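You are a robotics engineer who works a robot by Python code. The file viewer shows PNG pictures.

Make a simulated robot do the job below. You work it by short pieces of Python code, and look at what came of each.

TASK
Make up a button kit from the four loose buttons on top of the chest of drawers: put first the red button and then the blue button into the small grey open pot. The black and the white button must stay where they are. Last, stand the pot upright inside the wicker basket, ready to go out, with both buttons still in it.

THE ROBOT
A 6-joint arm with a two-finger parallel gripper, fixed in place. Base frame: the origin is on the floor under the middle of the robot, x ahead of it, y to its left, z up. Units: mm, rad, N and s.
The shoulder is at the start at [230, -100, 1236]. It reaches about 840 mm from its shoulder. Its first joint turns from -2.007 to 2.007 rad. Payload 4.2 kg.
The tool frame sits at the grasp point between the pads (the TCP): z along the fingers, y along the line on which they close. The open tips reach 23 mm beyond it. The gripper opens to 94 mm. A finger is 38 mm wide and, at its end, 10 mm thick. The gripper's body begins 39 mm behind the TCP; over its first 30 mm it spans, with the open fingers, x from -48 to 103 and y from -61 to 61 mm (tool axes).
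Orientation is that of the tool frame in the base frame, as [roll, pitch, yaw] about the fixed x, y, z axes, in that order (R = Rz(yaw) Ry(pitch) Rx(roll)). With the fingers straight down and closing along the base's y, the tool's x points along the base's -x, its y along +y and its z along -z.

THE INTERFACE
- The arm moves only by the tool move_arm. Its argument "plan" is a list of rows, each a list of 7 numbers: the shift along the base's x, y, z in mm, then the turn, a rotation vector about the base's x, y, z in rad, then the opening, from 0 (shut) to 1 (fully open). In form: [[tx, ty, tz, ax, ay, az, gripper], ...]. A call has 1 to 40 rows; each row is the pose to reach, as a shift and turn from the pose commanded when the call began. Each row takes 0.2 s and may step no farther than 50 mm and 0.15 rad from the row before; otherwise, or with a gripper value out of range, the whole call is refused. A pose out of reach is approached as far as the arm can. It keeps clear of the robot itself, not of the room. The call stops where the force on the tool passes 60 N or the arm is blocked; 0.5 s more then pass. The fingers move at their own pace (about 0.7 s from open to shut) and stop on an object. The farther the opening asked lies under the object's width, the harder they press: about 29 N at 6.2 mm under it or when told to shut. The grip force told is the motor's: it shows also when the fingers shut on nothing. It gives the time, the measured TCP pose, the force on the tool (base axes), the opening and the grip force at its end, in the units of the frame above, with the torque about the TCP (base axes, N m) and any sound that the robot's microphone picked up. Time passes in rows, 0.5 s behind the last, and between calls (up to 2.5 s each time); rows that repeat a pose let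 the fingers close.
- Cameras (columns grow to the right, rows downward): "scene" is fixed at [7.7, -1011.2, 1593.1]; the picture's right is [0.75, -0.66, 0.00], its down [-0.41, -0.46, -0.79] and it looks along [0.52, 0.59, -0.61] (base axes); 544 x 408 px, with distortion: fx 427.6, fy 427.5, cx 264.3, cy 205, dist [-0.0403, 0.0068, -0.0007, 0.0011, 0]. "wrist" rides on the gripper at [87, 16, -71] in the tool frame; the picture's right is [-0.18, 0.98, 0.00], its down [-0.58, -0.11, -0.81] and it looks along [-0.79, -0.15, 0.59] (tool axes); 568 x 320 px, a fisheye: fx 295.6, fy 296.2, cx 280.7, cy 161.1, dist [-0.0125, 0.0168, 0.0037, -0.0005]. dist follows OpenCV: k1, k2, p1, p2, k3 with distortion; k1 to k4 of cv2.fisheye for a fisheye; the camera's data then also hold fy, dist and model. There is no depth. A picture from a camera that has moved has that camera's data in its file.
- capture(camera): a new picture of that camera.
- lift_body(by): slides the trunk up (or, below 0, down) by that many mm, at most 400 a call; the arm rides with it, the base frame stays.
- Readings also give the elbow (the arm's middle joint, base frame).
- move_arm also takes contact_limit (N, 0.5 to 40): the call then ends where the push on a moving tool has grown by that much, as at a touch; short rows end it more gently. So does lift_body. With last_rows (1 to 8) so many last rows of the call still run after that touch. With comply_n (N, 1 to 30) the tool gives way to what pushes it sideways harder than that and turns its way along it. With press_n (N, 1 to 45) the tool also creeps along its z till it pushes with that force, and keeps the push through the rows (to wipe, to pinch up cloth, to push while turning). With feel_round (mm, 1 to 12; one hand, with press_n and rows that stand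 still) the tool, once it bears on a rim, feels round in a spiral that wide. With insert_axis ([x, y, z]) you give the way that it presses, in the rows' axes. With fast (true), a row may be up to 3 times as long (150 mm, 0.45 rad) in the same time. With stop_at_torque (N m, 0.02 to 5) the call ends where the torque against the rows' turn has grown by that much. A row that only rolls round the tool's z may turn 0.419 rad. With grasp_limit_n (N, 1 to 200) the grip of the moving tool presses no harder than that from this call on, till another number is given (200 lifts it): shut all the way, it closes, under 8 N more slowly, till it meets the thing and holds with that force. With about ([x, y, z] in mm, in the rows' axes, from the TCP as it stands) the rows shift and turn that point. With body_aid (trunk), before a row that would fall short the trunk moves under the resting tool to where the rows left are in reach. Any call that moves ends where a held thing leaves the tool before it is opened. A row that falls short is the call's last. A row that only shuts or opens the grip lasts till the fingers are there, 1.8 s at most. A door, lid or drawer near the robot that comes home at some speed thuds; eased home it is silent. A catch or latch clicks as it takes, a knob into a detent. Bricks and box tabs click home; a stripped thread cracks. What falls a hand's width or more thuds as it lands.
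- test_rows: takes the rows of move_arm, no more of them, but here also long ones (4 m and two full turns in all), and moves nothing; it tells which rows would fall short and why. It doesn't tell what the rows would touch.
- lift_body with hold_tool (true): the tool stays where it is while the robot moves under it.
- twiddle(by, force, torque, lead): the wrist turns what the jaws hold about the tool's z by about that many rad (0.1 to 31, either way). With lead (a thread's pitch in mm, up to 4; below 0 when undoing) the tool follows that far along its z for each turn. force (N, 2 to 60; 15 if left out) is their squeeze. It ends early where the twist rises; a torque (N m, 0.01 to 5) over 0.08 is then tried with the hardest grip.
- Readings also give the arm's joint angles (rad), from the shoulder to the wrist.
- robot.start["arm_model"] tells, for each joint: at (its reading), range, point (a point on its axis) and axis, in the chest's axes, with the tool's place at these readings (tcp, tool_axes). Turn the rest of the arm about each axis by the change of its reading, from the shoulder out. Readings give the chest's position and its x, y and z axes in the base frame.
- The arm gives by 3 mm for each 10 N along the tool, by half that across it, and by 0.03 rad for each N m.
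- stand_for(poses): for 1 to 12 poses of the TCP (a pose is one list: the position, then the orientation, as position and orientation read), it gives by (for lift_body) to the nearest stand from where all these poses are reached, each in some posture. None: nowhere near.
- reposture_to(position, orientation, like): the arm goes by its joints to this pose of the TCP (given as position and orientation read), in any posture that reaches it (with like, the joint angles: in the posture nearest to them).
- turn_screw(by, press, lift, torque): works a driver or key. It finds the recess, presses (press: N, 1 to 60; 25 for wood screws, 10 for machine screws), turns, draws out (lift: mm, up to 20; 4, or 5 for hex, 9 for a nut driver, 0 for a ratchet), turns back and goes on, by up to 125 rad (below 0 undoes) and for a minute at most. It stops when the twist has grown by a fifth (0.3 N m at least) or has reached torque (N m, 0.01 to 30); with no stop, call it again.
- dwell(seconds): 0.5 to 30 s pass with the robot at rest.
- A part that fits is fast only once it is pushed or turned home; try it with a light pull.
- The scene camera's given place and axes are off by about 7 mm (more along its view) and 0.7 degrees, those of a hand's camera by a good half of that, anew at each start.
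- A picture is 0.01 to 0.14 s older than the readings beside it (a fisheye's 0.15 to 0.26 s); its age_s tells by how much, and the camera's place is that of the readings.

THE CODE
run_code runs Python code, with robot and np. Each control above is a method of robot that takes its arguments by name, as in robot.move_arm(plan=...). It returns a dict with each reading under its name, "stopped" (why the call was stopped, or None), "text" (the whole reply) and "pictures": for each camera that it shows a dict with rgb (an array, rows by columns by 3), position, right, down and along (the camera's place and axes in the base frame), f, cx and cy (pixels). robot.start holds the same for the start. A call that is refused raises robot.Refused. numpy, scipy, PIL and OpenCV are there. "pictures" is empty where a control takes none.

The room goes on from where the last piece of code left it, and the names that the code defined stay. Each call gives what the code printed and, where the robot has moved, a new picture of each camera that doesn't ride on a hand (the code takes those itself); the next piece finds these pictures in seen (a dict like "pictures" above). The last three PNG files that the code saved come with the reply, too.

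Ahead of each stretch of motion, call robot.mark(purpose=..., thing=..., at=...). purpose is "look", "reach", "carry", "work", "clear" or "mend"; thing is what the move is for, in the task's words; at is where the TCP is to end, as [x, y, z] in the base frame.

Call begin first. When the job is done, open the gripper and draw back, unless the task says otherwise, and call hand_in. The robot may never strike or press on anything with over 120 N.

Request:
begin()

```text
The code runs in /workdir/runs/start0.
t: 0.0
position: [260.8, -429.0, 1306.2]
orientation: [3.141, 0.0, 3.142]
ft_force: [0.6, -0.5, 0.4]
moment: [0.0, -0.01, -0.01]
opening: 94.0
grip_force: 0.1
joint angles: [1.475, -0.002, 0.0, 2.026, 0.0, 1.117, -1.475]
elbow: [232.9, -135.3, 1583.6]
trunk travel left (down, up): [-831.0, 159.0]
chest position: [230.2, -0.8, 1236.9]
chest axes: [[1.0, 0.0002, 0.0], [-0.0002, 1.0, 0.0001], [0.0, -0.0001, 1.0]]
at 0 s; pictures: scene
```

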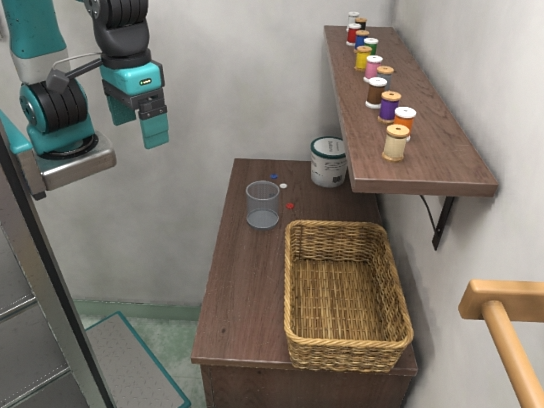

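```python
import numpy as np, cv2
from PIL import Image
print(robot.start.keys())
print(robot.start['text'])
print(robot.start['arm_model'])
s=robot.capture(camera='scene')
w=robot.capture(camera='wrist')
for r in (s,w):
    for k,p in r['pictures'].items():
        print(k,{a:b for a,b in p.items() if a!='rgb'})
ps=s['pictures']['scene']; pw=w['pictures']['wrist']
Image.fromarray(ps['rgb']).resize((1632,1224),Image.LANCZOS).save('s.png')
Image.fromarray(ps['rgb'][130:250,220:380]).resize((1280,960),Image.BICUBIC).save('s2.png')
Image.fromarray(pw['rgb']).resize((1136,640),Image.LANCZOS).save('w.png')
```

```text
dict_keys(['stopped', 'text', 't', 'position', 'orientation', 'ft_force', 'moment', 'opening', 'grip_force', 'joint angles', 'elbow', 'trunk travel left (down, up)', 'chest position', 'chest axes', 'pictures', 'arm_model'])
t: 0.0
position: [260.8, -429.0, 1306.2]
orientation: [3.141, 0.0, 3.142]
ft_force: [0.6, -0.5, 0.4]
moment: [0.0, -0.01, -0.01]
opening: 94.0
grip_force: 0.1
joint angles: [1.475, -0.002, 0.0, 2.026, 0.0, 1.117, -1.475]
elbow: [232.9, -135.3, 1583.6]
trunk travel left (down, up): [-831.0, 159.0]
chest position: [230.2, -0.8, 1236.9]
chest axes: [[1.0, 0.0002, 0.0], [-0.0002, 1.0, 0.0001], [0.0, -0.0001, 1.0]]
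{'at': [1.47533, -0.00175, 0.0, 2.02685, -0.00017, 1.11649, -1.47533], 'range': [[-1.95477, 1.95477], [-0.31416, 2.70526], [0.0, 0.0], [0.03491, 2.56563], [-1.46608, 1.46608], [-2.00713, 2.00713], [-3.00197, 3.00197]], 'point': [[0.0, -99.9, -99.9], [0.0, -99.9, 0.1], [-0.1, -99.7, 105.0], [3.4, -135.6, 349.9], [25.0, -361.0, 280.0], [31.5, -429.0, 246.6], [31.5, -429.0, 176.6]], 'axis': [[0.0, -0.0001, -1.0], [0.9954, 0.0954, 0.0], [0.0, 0.0, 0.0], [0.9954, 0.0954, 0.0], [-0.0418, 0.4368, -0.8986], [0.9954, 0.0954, 0.0001], [0.0001, 0.0, -1.0]], 'slides': [False, False, False, False, False, False, False], 'tcp': [31.5, -429.0, 69.6], 'tool_axes': [[-1.0, -0.0002, -0.0001], [-0.0002, 1.0, 0.0], [0.0001, 0.0, -1.0]]}
scene {'position': array([    7.7, -1011.2,  1593.1]), 'right': array([ 0.7479, -0.6638,  0.    ]), 'down': array([-0.4063, -0.4578, -0.7908]), 'along': array([ 0.5249,  0.5914, -0.6121]), 'f': 427.6, 'cx': 264.3, 'cy': 205.0, 'fy': 427.5, 'dist': array([-0.0403,  0.0068, -0.0007,  0.0011,  0.    ]), 'model': 'radial', 'age_s': 0.099}
wrist {'position': array([ 176.4, -412.5, 1377.6]), 'right': array([0.1827, 0.9832, 0.0019]), 'down': array([ 0.5811, -0.1096,  0.8064]), 'along': array([ 0.793 , -0.1462, -0.5914]), 'f': 295.6, 'cx': 280.7, 'cy': 161.1, 'fy': 296.2, 'dist': array([-0.0125,  0.0168,  0.0037, -0.0005]), 'model': 'fisheye', 'age_s': 0.24}
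at 0 s; pictures: s.png, s2.png, w.png
```

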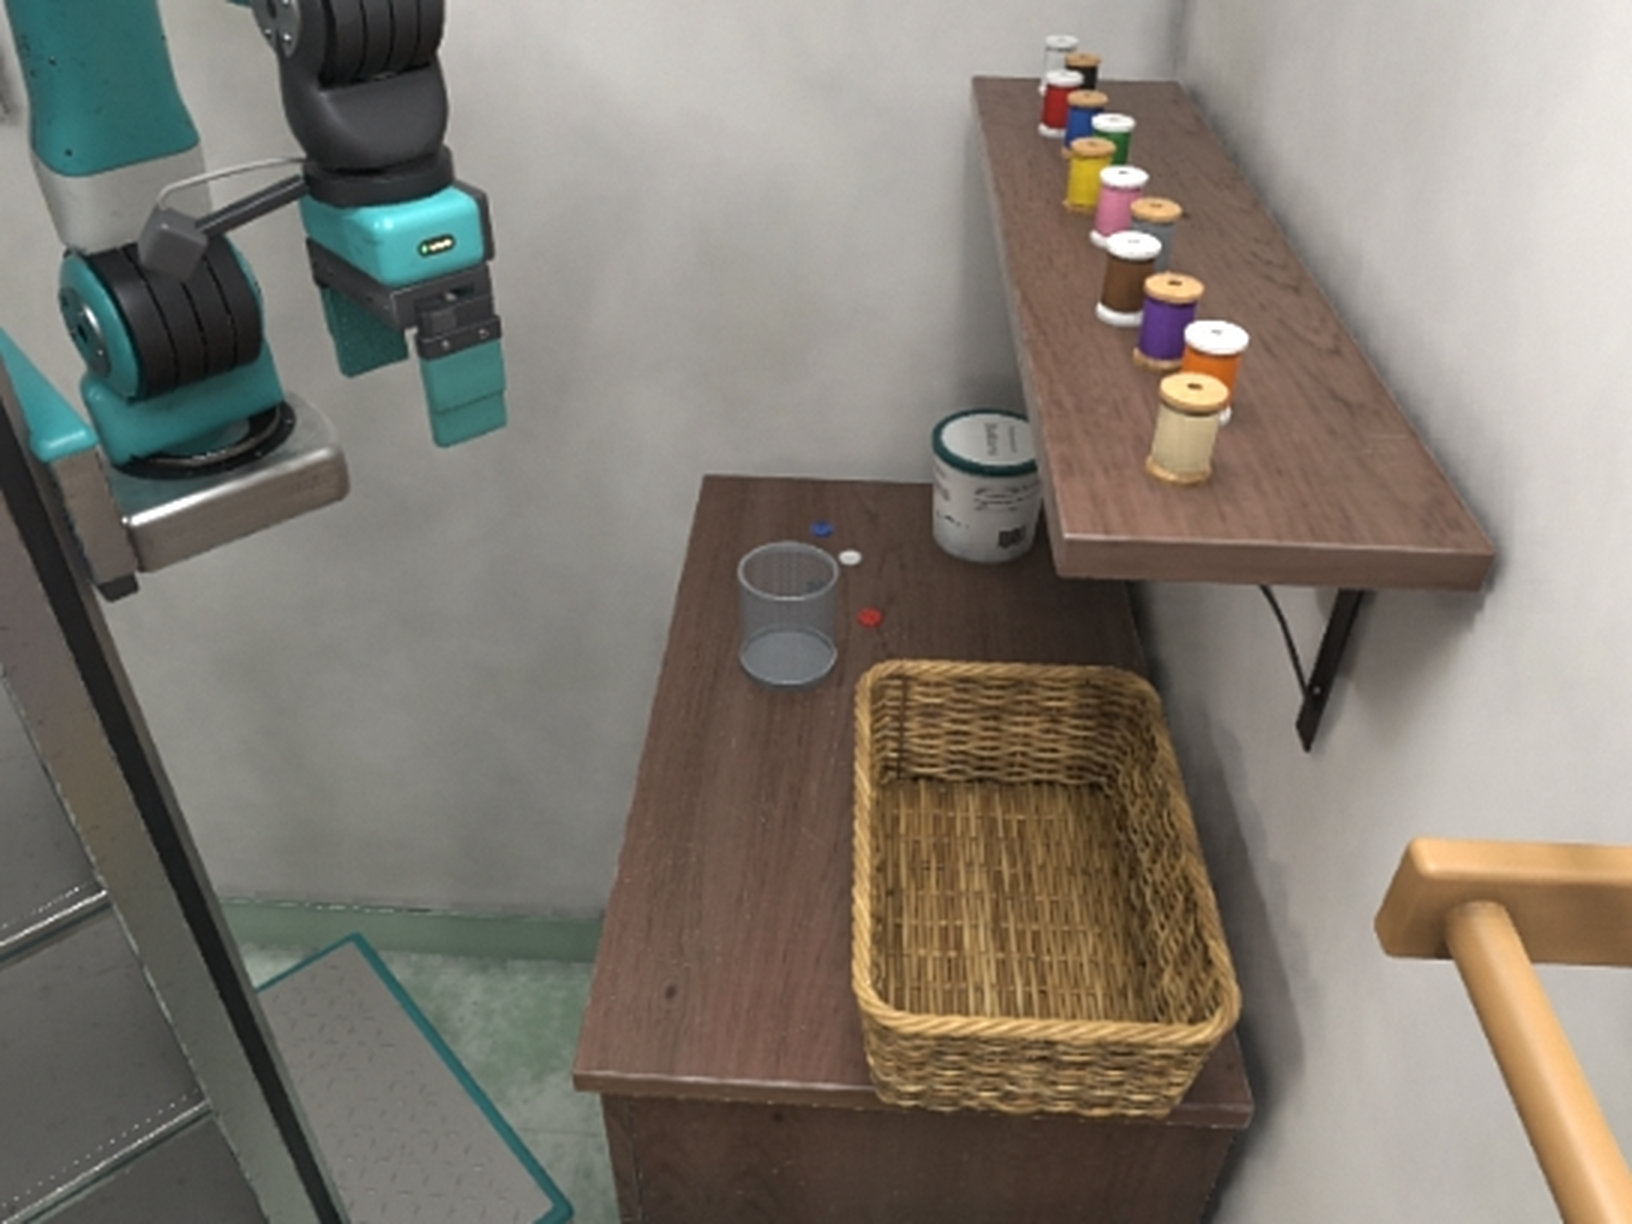

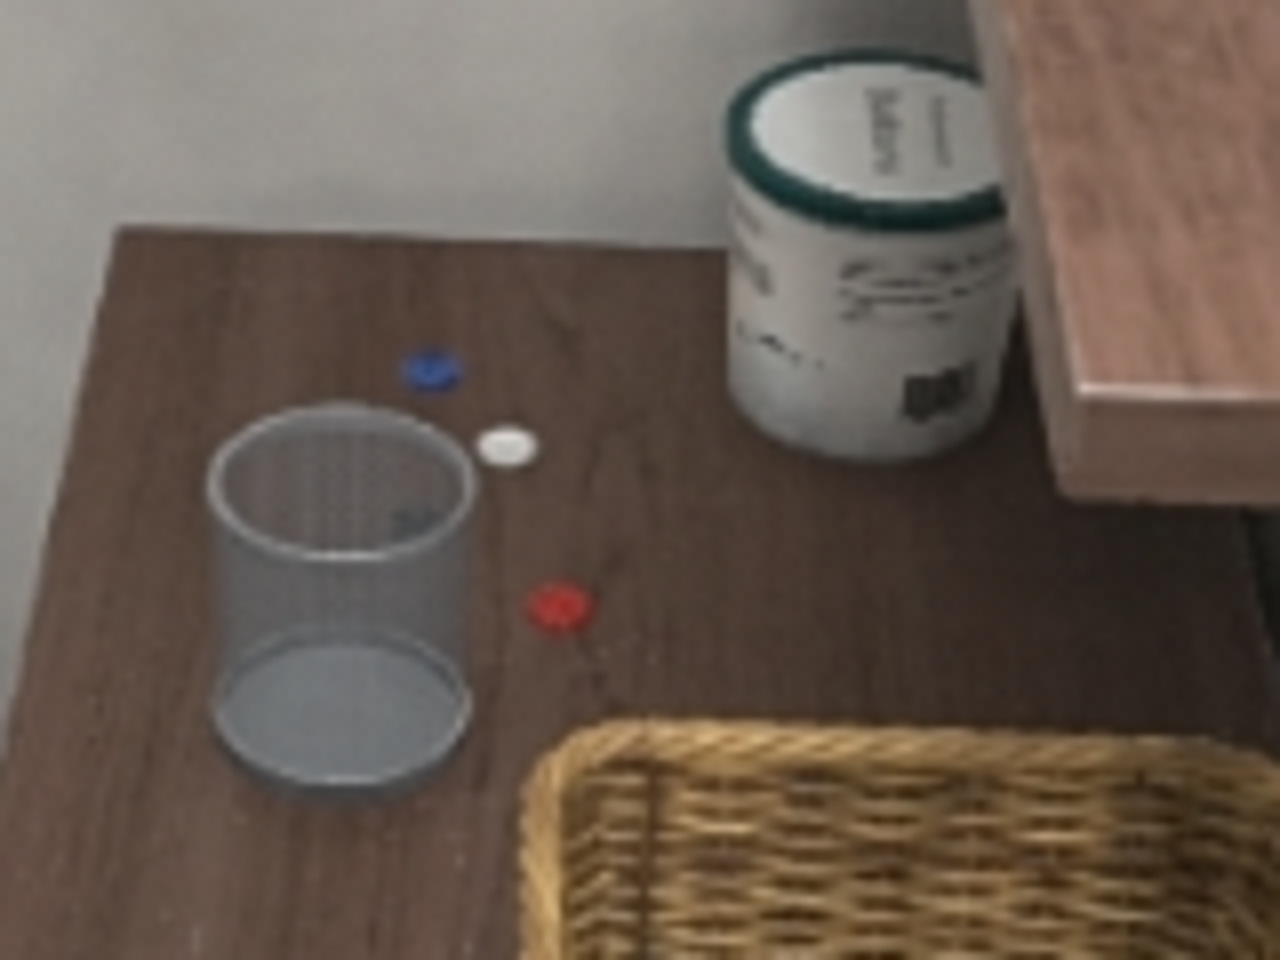

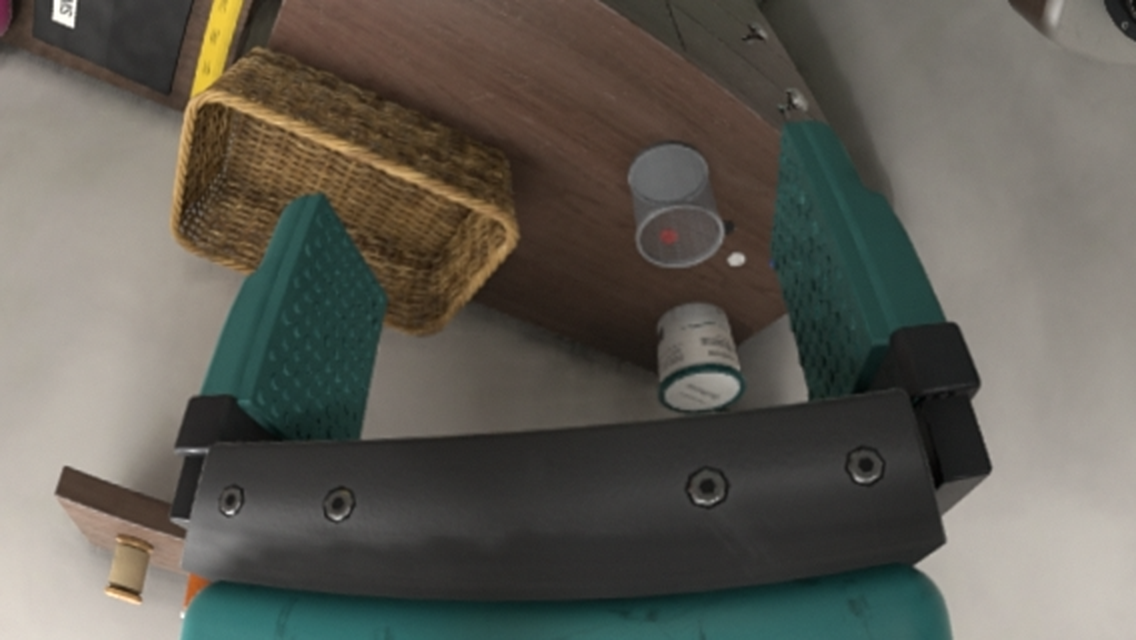

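```python
def K(p): return np.array([[p['f'],0,p['cx']],[0,p['fy'],p['cy']],[0,0,1.]])
def Rm(p): return np.array([p['right'],p['down'],p['along']]).T
def ray(p,uv):
    a=np.array(uv,float).reshape(1,1,2)
    if p['model']=='fisheye': n=cv2.fisheye.undistortPoints(a,K(p),np.array(p['dist']))[0,0]
    else: n=cv2.undistortPoints(a,K(p),np.array(p['dist']))[0,0]
    d=Rm(p)@np.array([n[0],n[1],1.]); return d/np.linalg.norm(d)
def proj(p,X):
    X=np.atleast_2d(np.array(X,float)); c=(X-p['position'])@Rm(p)
    if p['model']=='fisheye':
        r=np.hypot(c[:,0],c[:,1]); th=np.arctan2(r,c[:,2]); k=p['dist']
        td=th*(1+k[0]*th**2+k[1]*th**4+k[2]*th**6+k[3]*th**8)
        return np.c_[p['f']*td*c[:,0]/r+p['cx'],p['fy']*td*c[:,1]/r+p['cy']]
    return cv2.projectPoints(c.reshape(-1,1,3),np.zeros(3),np.zeros(3),K(p),np.array(p['dist']))[0].reshape(-1,2)
def onz(p,uv,z):
    d=ray(p,uv); return p['position']+d*(z-p['position'][2])/d[2]
def tri(obs):
    A=np.zeros((3,3));b=np.zeros(3)
    for p,uv in obs:
        d=ray(p,uv);M=np.eye(3)-np.outer(d,d);A+=M;b+=M@p['position']
    X=np.linalg.solve(A,b)
    return X,[round(float(np.linalg.norm(np.cross(X-p['position'],ray(p,uv)))),1) for p,uv in obs]
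def crop(p,x0,y0,x1,y1,sc,name,pts=None):
    im=np.array(Image.fromarray(p['rgb'][y0:y1,x0:x1]).resize(((x1-x0)*sc,(y1-y0)*sc),Image.BICUBIC))
    if pts is not None:
        for u,v in pts: cv2.circle(im,(int((u-x0+.5)*sc),int((v-y0+.5)*sc)),1,(0,255,0),-1)
    Image.fromarray(im).save(name)
np.set_printoptions(precision=2,suppress=True)
S2=lambda u,v:(220+u/8-.5,130+v/8-.5)
S3=lambda u,v:(u/3-.5,v/3-.5)
W2=lambda u,v:(u/2-.5,v/2-.5)
for n,a,b in [('red',S2(560,606),W2(668,237)),('white',S2(507,446),W2(736.5,259.5)),('black',S2(415,520),W2(727,227)),('potbot',S2(343,708),W2(669,172)),('potrim',S2(342,482),W2(680,236)),('tin',S2(880,130),W2(701,387)),
  ('shelf top corner',S3(1063,538),W2(56,492)),('shelf bot corner',S3(1058,575),W2(65,466)),('spool top',S3(1194,389),W2(124,596))]:
    print(n,*tri([(ps,a),(pw,b)]))
crop(pw,70,0,410,220,4,'w2.png')
```

```text
red [ 662.01 -380.77  900.19] [8.1, 8.1]
white [ 715.75 -298.39  897.95] [8.7, 8.7]
black [ 659.57 -311.19  897.9 ] [7.4, 7.4]
potbot [ 571.13 -373.45  897.89] [5.5, 5.5]
potrim [ 569.35 -375.59  991.21] [6.9, 6.9]
tin [ 830.65 -357.11 1006.02] [6.2, 6.2]
shelf top corner [ 378.24 -760.43 1304.05] [5.2, 5.2]
shelf bot corner [ 378.47 -760.92 1286.05] [5.6, 5.6]
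spool top [ 453.81 -761.23 1346.92] [6.1, 6.1]
at 0 s; pictures: w2.png
```

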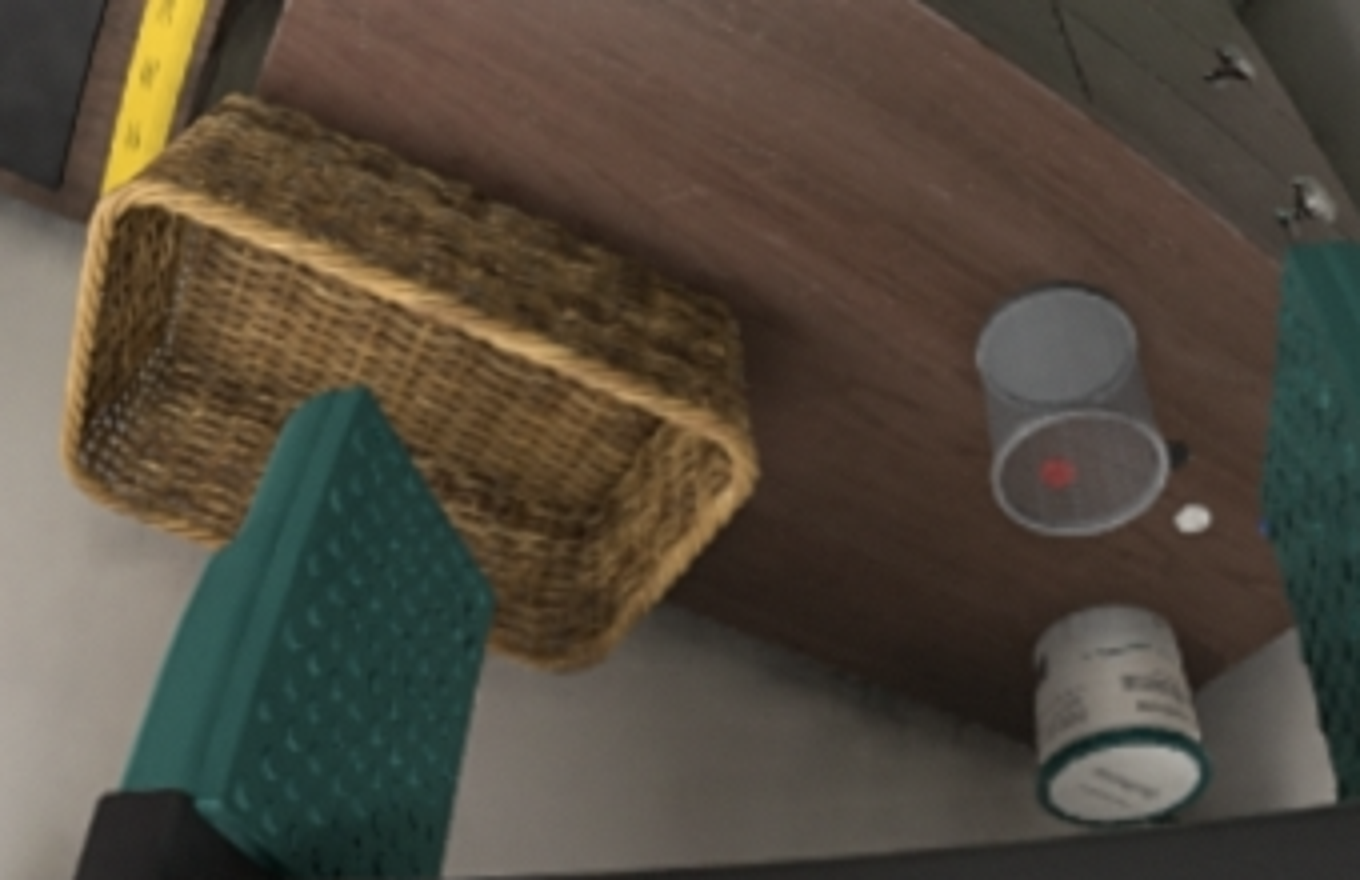

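```python
for n,a,z in [('red',S2(560,606),898),('white',S2(507,446),898),('black',S2(415,520),898),('blue',S2(431,370),898),('potbot',S2(343,708),898),
 ('potrimL',S2(210,482),991),('potrimR',S2(474,482),991),('redL',S2(528,606),898),('redR',S2(592,606),898),
 ('chest FL',S3(704,476),895),('chest NL',S3(575,1073),895),('chest NR',S3(1252,1106),895),
 ('shelf near front',S3(1063,538),1304),('shelf far front',S3(973,77),1304),('shelf near back',S3(1494,553),1304),('shelf far back',S3(1178,82),1304)]:
    print(n,onz(ps,a,z))
W4=lambda u,v:(70+u/4-.5,v/4-.5)
print(tri([(ps,S3(872,675)),(pw,W4(748,468))]))
print(tri([(ps,S3(875,1010)),(pw,W4(125,192))]))
print(tri([(ps,S3(1222,1025)),(pw,W4(75,475))]))
print(tri([(ps,S3(1140,682)),(pw,W4(570,668))]))
print(tri([(ps,S3(885,1100)),(pw,W4(235,98))]))
for a in [(872,675),(875,1010),(1222,1025),(1140,682)]: print(onz(ps,S3(*a),1015))
for a in [(885,782),(1110,787)]: print(onz(ps,S3(*a),900))
```

```text
red [ 653.07 -384.81  898.  ]
white [ 703.51 -306.26  898.  ]
black [ 649.52 -317.29  898.  ]
blue [ 715.98 -253.01  898.  ]
potbot [ 564.06 -376.94  898.  ]
potrimL [ 530.45 -354.81  991.  ]
potrimR [ 589.97 -407.65  991.  ]
redL [ 645.13 -377.76  898.  ]
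redR [ 661.   -391.86  898.  ]
chest FL [694.19 -96.54 895.  ]
chest NL [ 202.74 -589.    895.  ]
chest NR [ 492.86 -877.52  895.  ]
shelf near front [ 370.1  -764.85 1304.  ]
shelf far front [ 843.55 -289.3  1304.  ]
shelf near back [ 490.82 -885.7  1304.  ]
shelf far back [ 959.95 -407.77 1304.  ]
(array([ 523.54, -521.77, 1003.  ]), [10.4, 10.4])
(array([ 320.5 , -729.09, 1003.16]), [4.3, 4.3])
(array([ 452.02, -860.11, 1005.04]), [4.9, 4.9])
(array([ 655.82, -656.14, 1004.37]), [7.7, 7.7])
(array([ 335.  , -729.34,  899.99]), [4.8, 4.8])
[ 499.67 -538.19 1015.  ]
[ 309.5  -735.26 1015.  ]
[ 438.54 -863.43 1015.  ]
[ 633.08 -666.88 1015.  ]
[ 517.41 -540.22  900.  ]
[ 640.52 -657.06  900.  ]
at 0 s; pictures: none, as the robot has not moved
```

```python
from scipy.spatial.transform import Rotation as Rot
def pose(r): return np.array(r['position'],float),Rot.from_euler('xyz',r['orientation']).as_matrix()
print(w['text'])
P0,R0=pose(robot.start)
print(R0.T@(pw['position']-P0), R0.T@Rm(pw))
def tool_on(p,uv,ax,val,P=P0,R=R0):
    o=R.T@(p['position']-P); d=R.T@ray(p,uv); return o+d*(val-o[ax])/d[ax]
for n,uv,ax,val in [('railL',(212,443),2,-39),('railR',(908,391),2,-39),('tipL near inner',(324,194),1,-47),('tipL far inner',(387,298),1,-47),('tipR near inner',(785,122),1,47),('tipR far inner',(772,250),1,47),('tipR outer',(826,122),2,23),('tipL outer',(300,198),2,23),
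  ('carr R outer low',(955,323),0,19),('carr R outer',(979,380),0,19),('carr R 2',(990,472),0,19),('step R',(882,195),0,19),('rail top R',(945,543),0,22),('rail top L',(183,568),0,22)]:
    print(n,tool_on(pw,W2(*uv),ax,val))
pts=[]
for y in (-57,-47,47,57):
    for x in(-19,19): pts.append([x,y,23])
for y in (-50,50):
    for x in(-22,22): pts.append([x,y,-39])
for y in (-50,50):
    for x in(-48,): pts.append([x,y,-69])
pts.append([87,16,-71])
crop(ps,30,0,190,160,7,'g.png',proj(ps,np.array(pts)@R0.T+P0))
```

```text
taken
[ 84.39  16.58 -71.39] [[-0.18 -0.58 -0.79]
 [ 0.98 -0.11 -0.15]
 [-0.   -0.81  0.59]]
railL [ 19.88 -51.48 -39.  ]
railR [ 18.23  49.6  -39.  ]
tipL near inner [ 17.6  -47.    19.15]
tipL far inner [-17.67 -47.    18.59]
tipR near inner [18.38 47.   18.89]
tipR far inner [-17.84  47.    19.12]
tipR outer [14.72 57.25 23.  ]
tipL outer [ 15.22 -55.98  23.  ]
carr R outer low [ 19.    60.2  -30.15]
carr R outer [ 19.    60.39 -39.49]
carr R 2 [ 19.    57.34 -52.2 ]
step R [19.   57.96 -3.78]
rail top R [ 22.    47.18 -60.08]
rail top L [ 22.   -49.02 -59.92]
at 0 s; pictures: g.png
```

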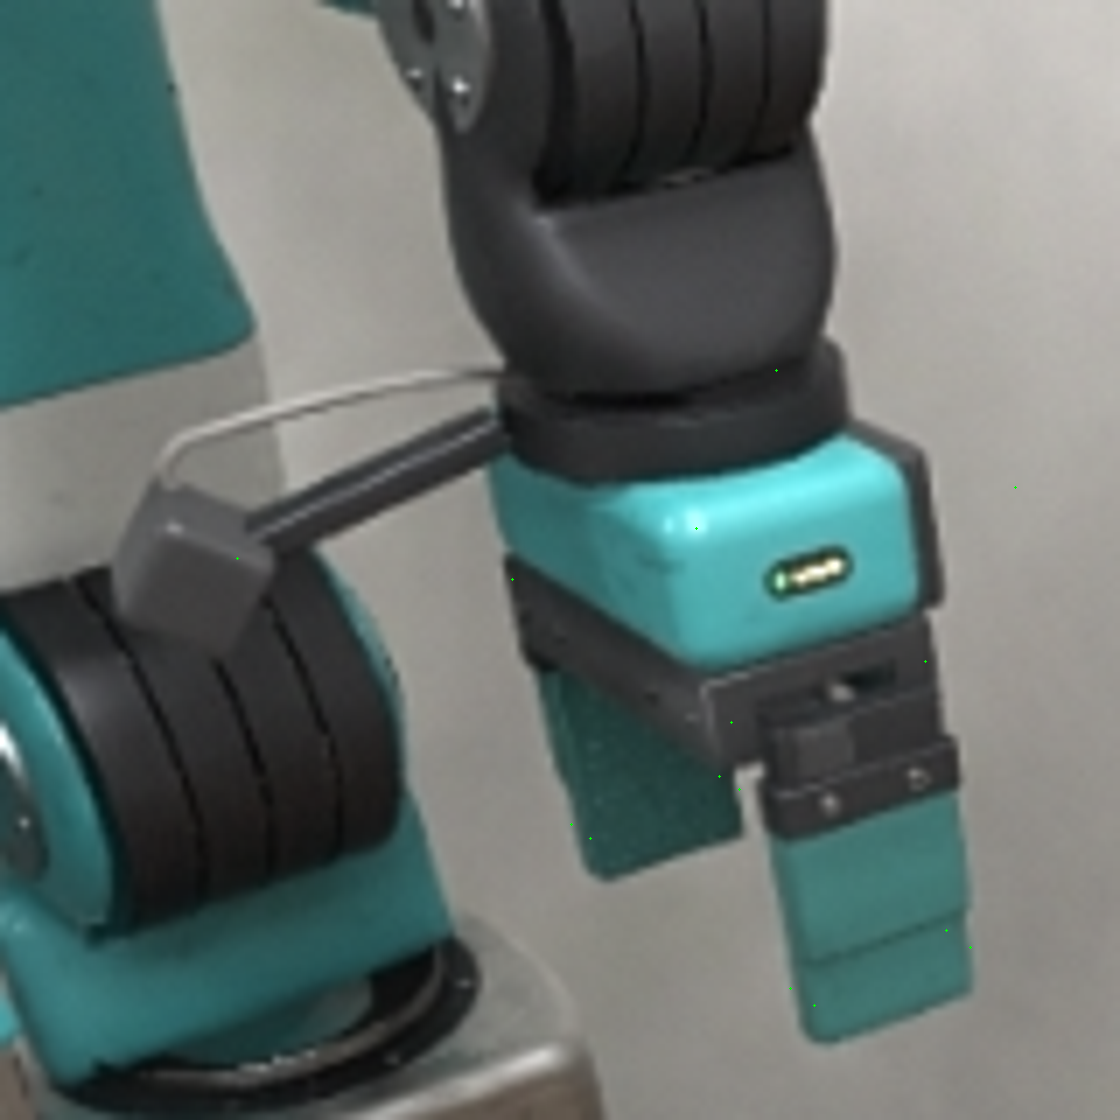

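```python
from scipy.interpolate import CubicSpline, PchipInterpolator
q=np.sqrt(.5)
def UV(u,v,z): return np.array([(u+v)*q,(u-v)*q,z])
def toUV(X): X=np.asarray(X); return np.stack([(X[...,0]+X[...,1])*q,(X[...,0]-X[...,1])*q,X[...,2]],-1)
def Rdown(phi,tilt=0):
    a=np.radians(phi); x=np.array([np.cos(a),np.sin(a),0]); z=np.array([0,0,-1.]); R=np.c_[x,np.cross(z,x),z]
    return R@Rot.from_rotvec([0,-np.radians(tilt),0]).as_matrix()   # tilt>0: wrist leans to the tool's +x
cmd={'P':P0.copy(),'R':Rdown(180),'g':1.0}
def path(wps,step=32,rstep=0.11,nmin=3):
    Ps=np.array([cmd['P']]+[w_[0] for w_ in wps]); rv=np.array([np.zeros(3)]+[Rot.from_matrix(w_[1]@cmd['R'].T).as_rotvec() for w_ in wps]); gs=np.array([cmd['g']]+[w_[2] for w_ in wps])
    d=np.maximum(np.maximum(np.linalg.norm(np.diff(Ps,axis=0),axis=1)/step,np.linalg.norm(np.diff(rv,axis=0),axis=1)/rstep),1e-3)
    s_=np.r_[0,np.cumsum(d)]; n=max(nmin,int(np.ceil(s_[-1]*1.25))+1)
    t=np.arange(1,n+1)/n; e=0.4*t+0.6*(3*t**2-2*t**3)
    rows=PchipInterpolator(s_,np.c_[Ps-cmd['P'],rv,gs])(e*s_[-1]); rows[:,6]=np.clip(rows[:,6],0,1)
    return rows
log=[]
def run(rows,**kw):
    r=robot.move_arm(plan=np.asarray(rows).tolist(),**kw)
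    if r['stopped'] is None:
        l=np.asarray(rows)[-1]; cmd['P']=cmd['P']+l[:3]; cmd['R']=Rot.from_rotvec(l[3:6]).as_matrix()@cmd['R']; cmd['g']=float(l[6])
    else:
        cmd['P'],cmd['R']=pose(r)
    print(r['text']); print('cmd',cmd['P'],'uv meas',toUV(np.array(r['position']))); log.append(r); return r
views=[dict(P=P0,R=R0,w=pw,s=ps,o=94.)]
def snap(r):
    P,R=pose(r); a=robot.capture(camera='wrist')['pictures']['wrist']; b=robot.capture(camera='scene')['pictures']['scene']
    views.append(dict(P=P,R=R,w=a,s=b,o=r['opening'])); print('view',len(views)-1,'cam in tool',R.T@(a['position']-P))
    Image.fromarray(a['rgb']).resize((1704,960),Image.BICUBIC).save('w.png')
    Image.fromarray(b['rgb']).resize((1632,1224),Image.BICUBIC).save('s.png')
    return a,b
rows=path([(UV(125,572,1130),Rdown(143),0.75)])
print(len(rows)); print(robot.test_rows(plan=rows.tolist())['text'])
print(robot.test_rows(plan=path([(UV(125,572,1130),Rdown(143),0.75),(UV(194,740,1000),Rdown(143),0.4),(UV(194,740,915),Rdown(143),0.4)]).tolist())['text'])
robot.mark(purpose='reach',thing='red button',at=UV(194,740,919).tolist())
r=run(rows); a,b=snap(r)
```

```text
14
every row is in reach
every row is in reach
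t: 3.5
position: [494.2, -317.5, 1129.1]
orientation: [-3.14, -0.001, 2.498]
ft_force: [1.0, 0.6, 0.4]
moment: [0.01, 0.0, 0.0]
opening: 69.7
grip_force: 0.0
joint angles: [0.686, 0.34, 0.0, 2.264, 0.002, 0.539, -0.042]
elbow: [347.6, -195.5, 1552.1]
joints allow a turn about the tool's z of: [2.967, -2.967]
trunk travel left (down, up): [-831.0, 159.0]
chest position: [230.3, -0.9, 1236.9]
chest axes: [[1.0, 0.0, -0.0001], [0.0, 1.0, 0.0001], [0.0001, -0.0001, 1.0]]
cmd [ 492.85 -316.08 1130.  ] uv meas [ 124.95  573.96 1129.1 ]
view 1 cam in tool [ 86.99  17.44 -72.94]
at 3 s; pictures: scene, w.png, s.png
```

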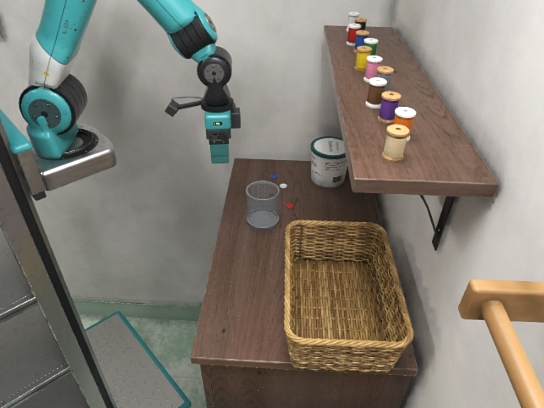

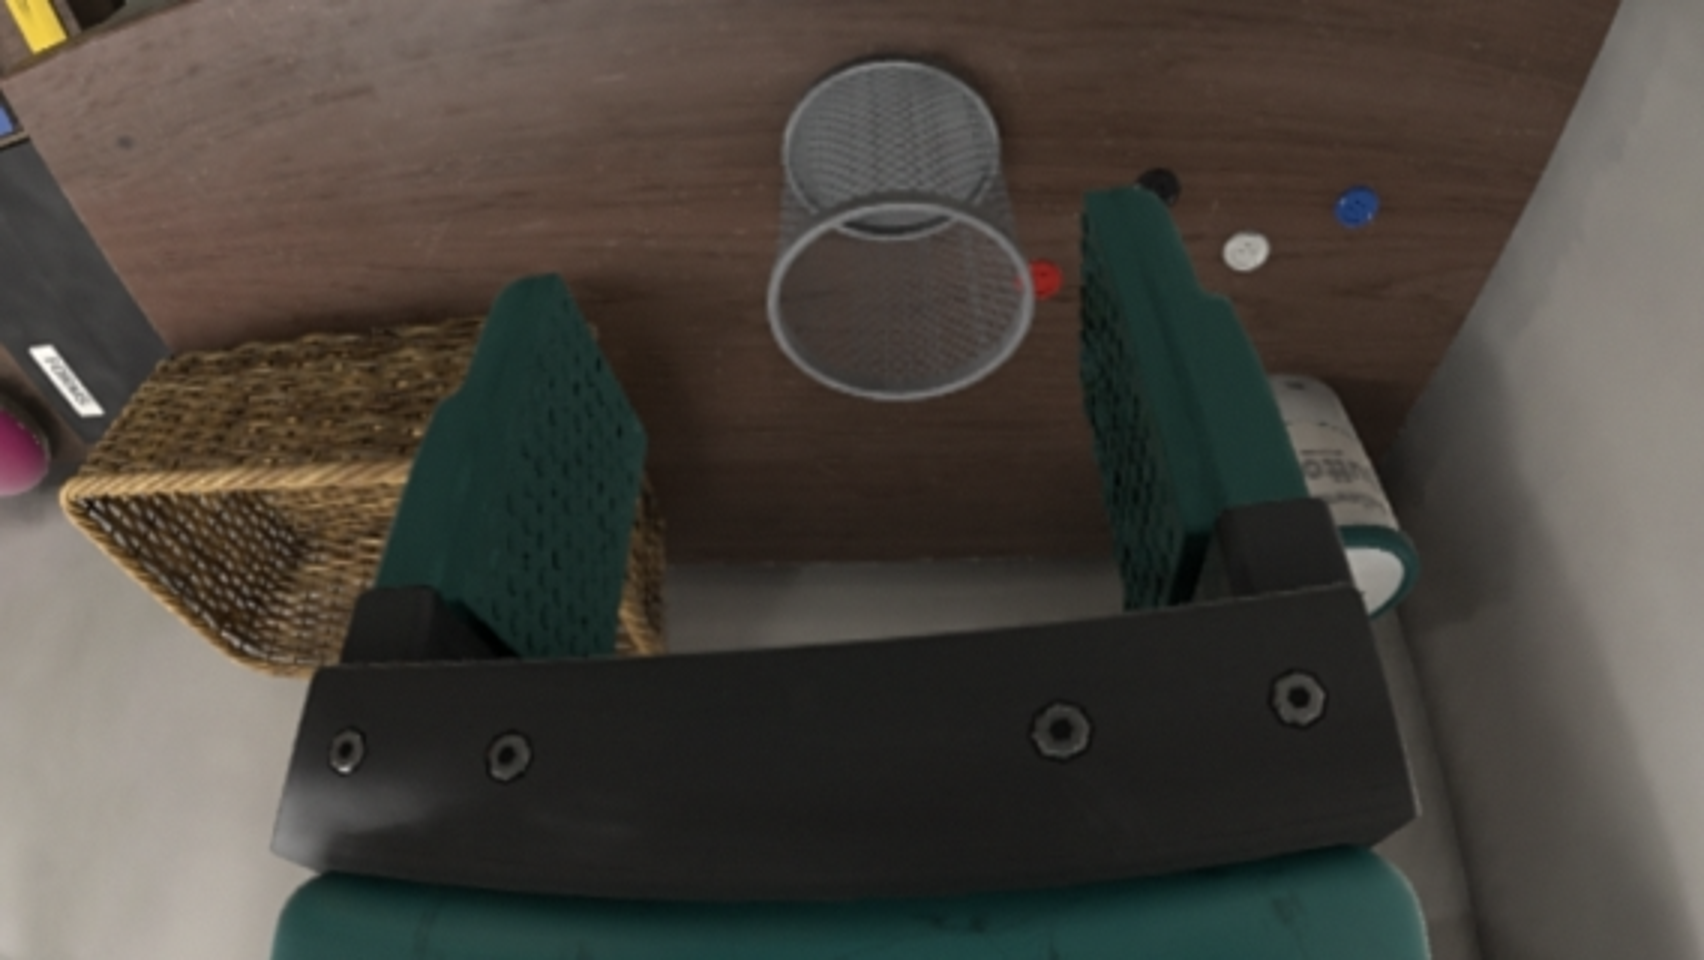

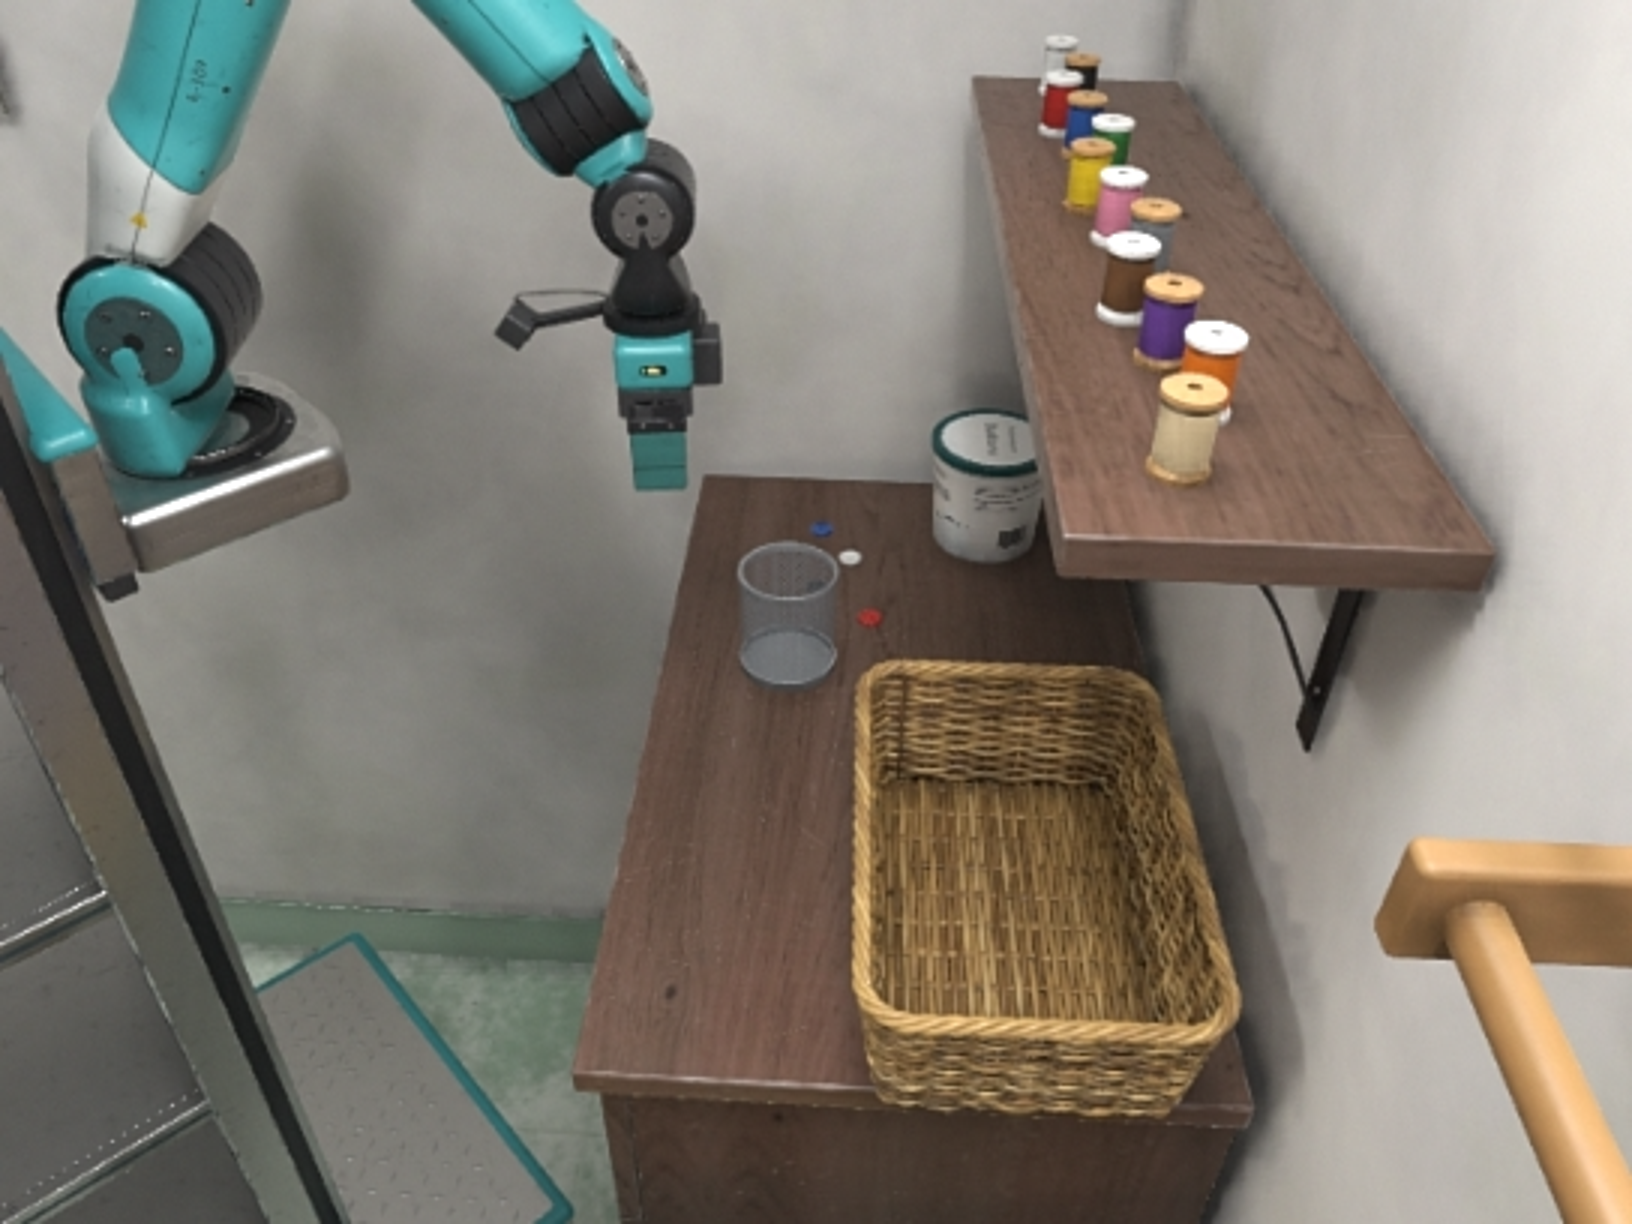

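```python
from scipy.optimize import least_squares
w1=views[1]['w']; W3=S3
print(views[1]['R'].T@Rm(w1)*1000, views[0]['R'].T@Rm(pw)*1000)
for n,a_,b_,c_ in [('red',S2(560,606),W2(668,237),W3(1040,279)),('white',S2(507,446),W2(736.5,259.5),W3(1246,251.5)),('potbot',S2(343,708),W2(669,172),W3(892,148)),('potrim',S2(342,482),W2(680,236),W3(901,300))]:
    X,e=tri([(pw,b_),(w1,c_)]);Y,f=tri([(ps,a_),(w1,c_)]); print(n,toUV(X),e,toUV(Y),f)
X,e=tri([(ps,S2(431,370)),(w1,W3(1357,206))]);print('blue',toUV(X),e)
X,e=tri([(ps,S3(670,992)),(w1,W3(124,142))]);print('knot',toUV(X),e)
crop(w1,245,10,475,140,7,'w2.png')
crop(views[1]['s'],155,30,265,175,8,'g.png')
```

```text
[[-183.89 -580.78 -793.08]
 [ 982.88 -109.17 -148.13]
 [  -0.55 -806.81  590.84]] [[-183.1  -581.06 -792.94]
 [ 983.13 -109.36 -146.87]
 [  -1.32 -806.46  591.31]]
red [206.56 743.45 901.66] [0.3, 0.3] [202.74 738.82 895.99] [8.0, 8.0]
white [299.59 720.38 905.29] [0.5, 0.5] [297.19 718.66 895.99] [9.0, 9.0]
potbot [140.14 669.32 906.39] [1.1, 1.1] [137.88 669.54 898.36] [5.8, 5.8]
potrim [139.67 669.89 997.16] [0.5, 0.5] [136.87 669.13 989.29] [6.1, 6.1]
blue [346.94 689.3  894.49] [9.2, 9.2]
knot [-212.09  613.18  898.48] [2.8, 2.8]
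at 3 s; pictures: w2.png, g.png
```

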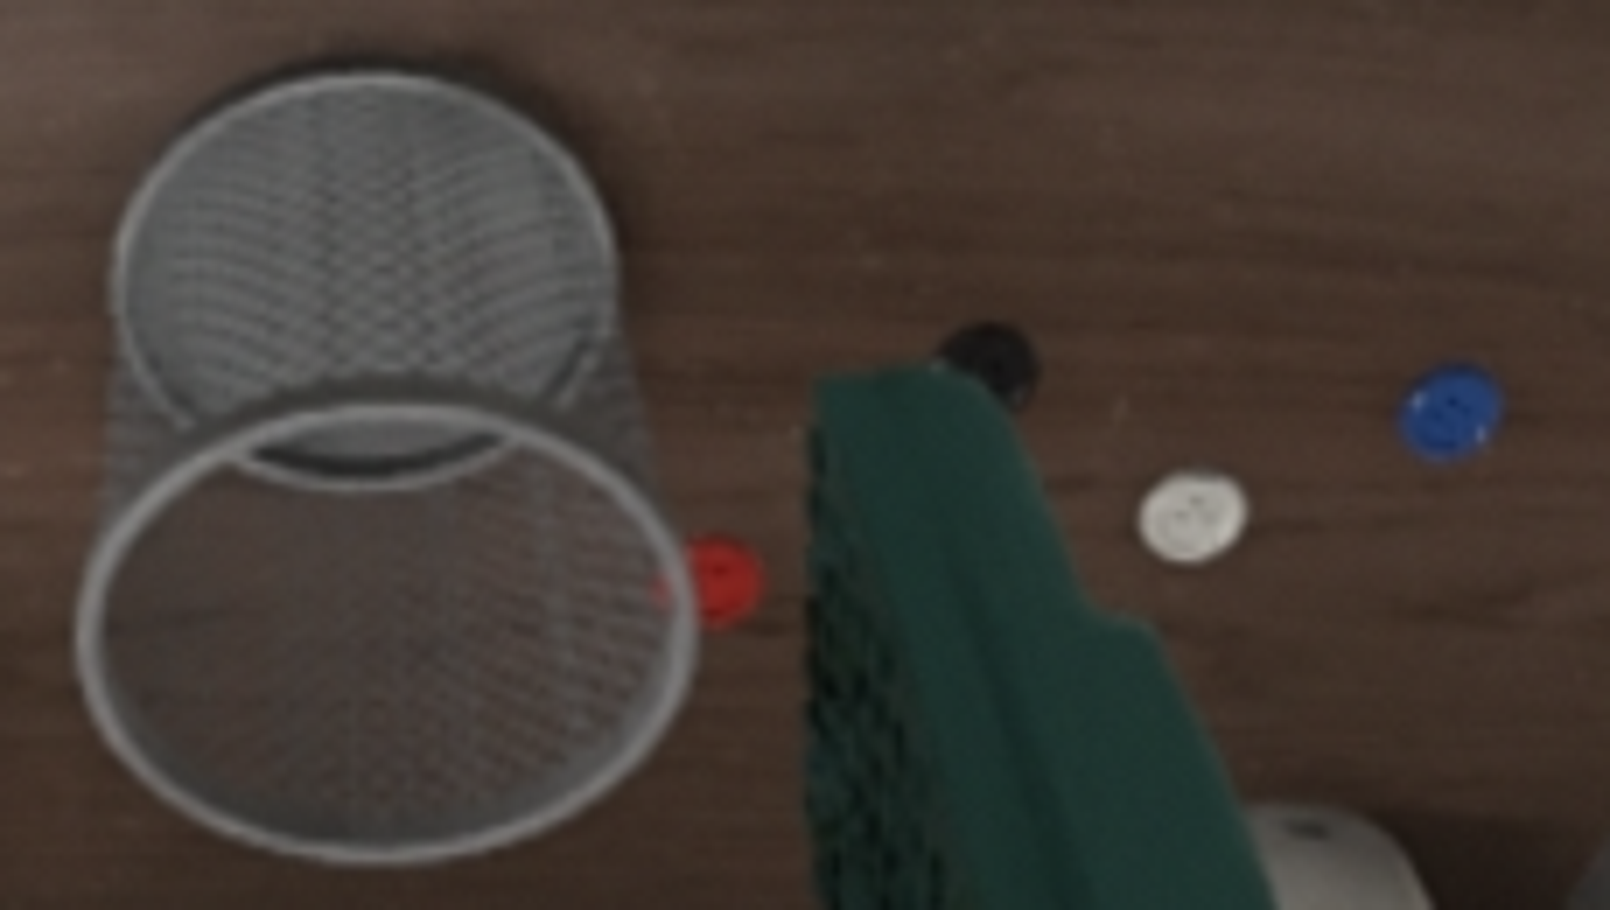

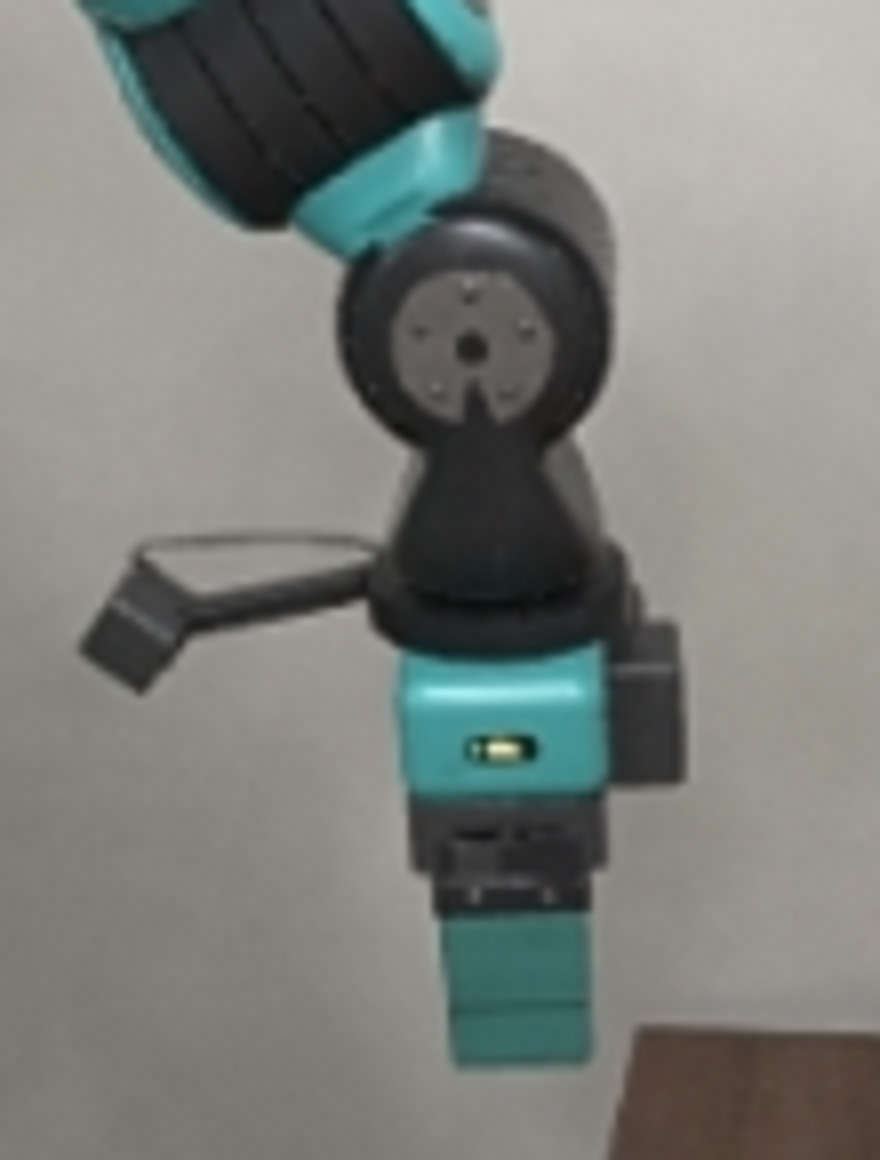

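```python
robot.mark(purpose='reach',thing='red button',at=UV(205,743,921).tolist())
rows=path([(UV(194,718,1062),Rdown(144.5),0.46),(UV(205,742,990),Rdown(145),0.42)])
r=run(rows); a,b=snap(r)
```

```text
t: 6.1
position: [670.5, -379.8, 988.3]
orientation: [-3.14, 0.002, 2.528]
ft_force: [0.3, -0.7, -0.4]
moment: [-0.03, -0.02, 0.01]
opening: 40.9
grip_force: 0.0
joint angles: [0.565, 0.99, 0.0, 1.534, 0.002, 0.616, 0.047]
elbow: [494.1, -266.1, 1398.2]
joints allow a turn about the tool's z of: [2.967, -2.967]
trunk travel left (down, up): [-831.0, 159.0]
chest position: [230.3, -0.8, 1236.9]
chest axes: [[1.0, 0.0, 0.0], [0.0, 1.0, 0.0001], [0.0, -0.0001, 1.0]]
cmd [ 669.63 -379.72  990.  ] uv meas [205.56 742.67 988.3 ]
view 2 cam in tool [ 86.69  16.89 -72.4 ]
at 6 s; pictures: scene, w.png, s.png
```

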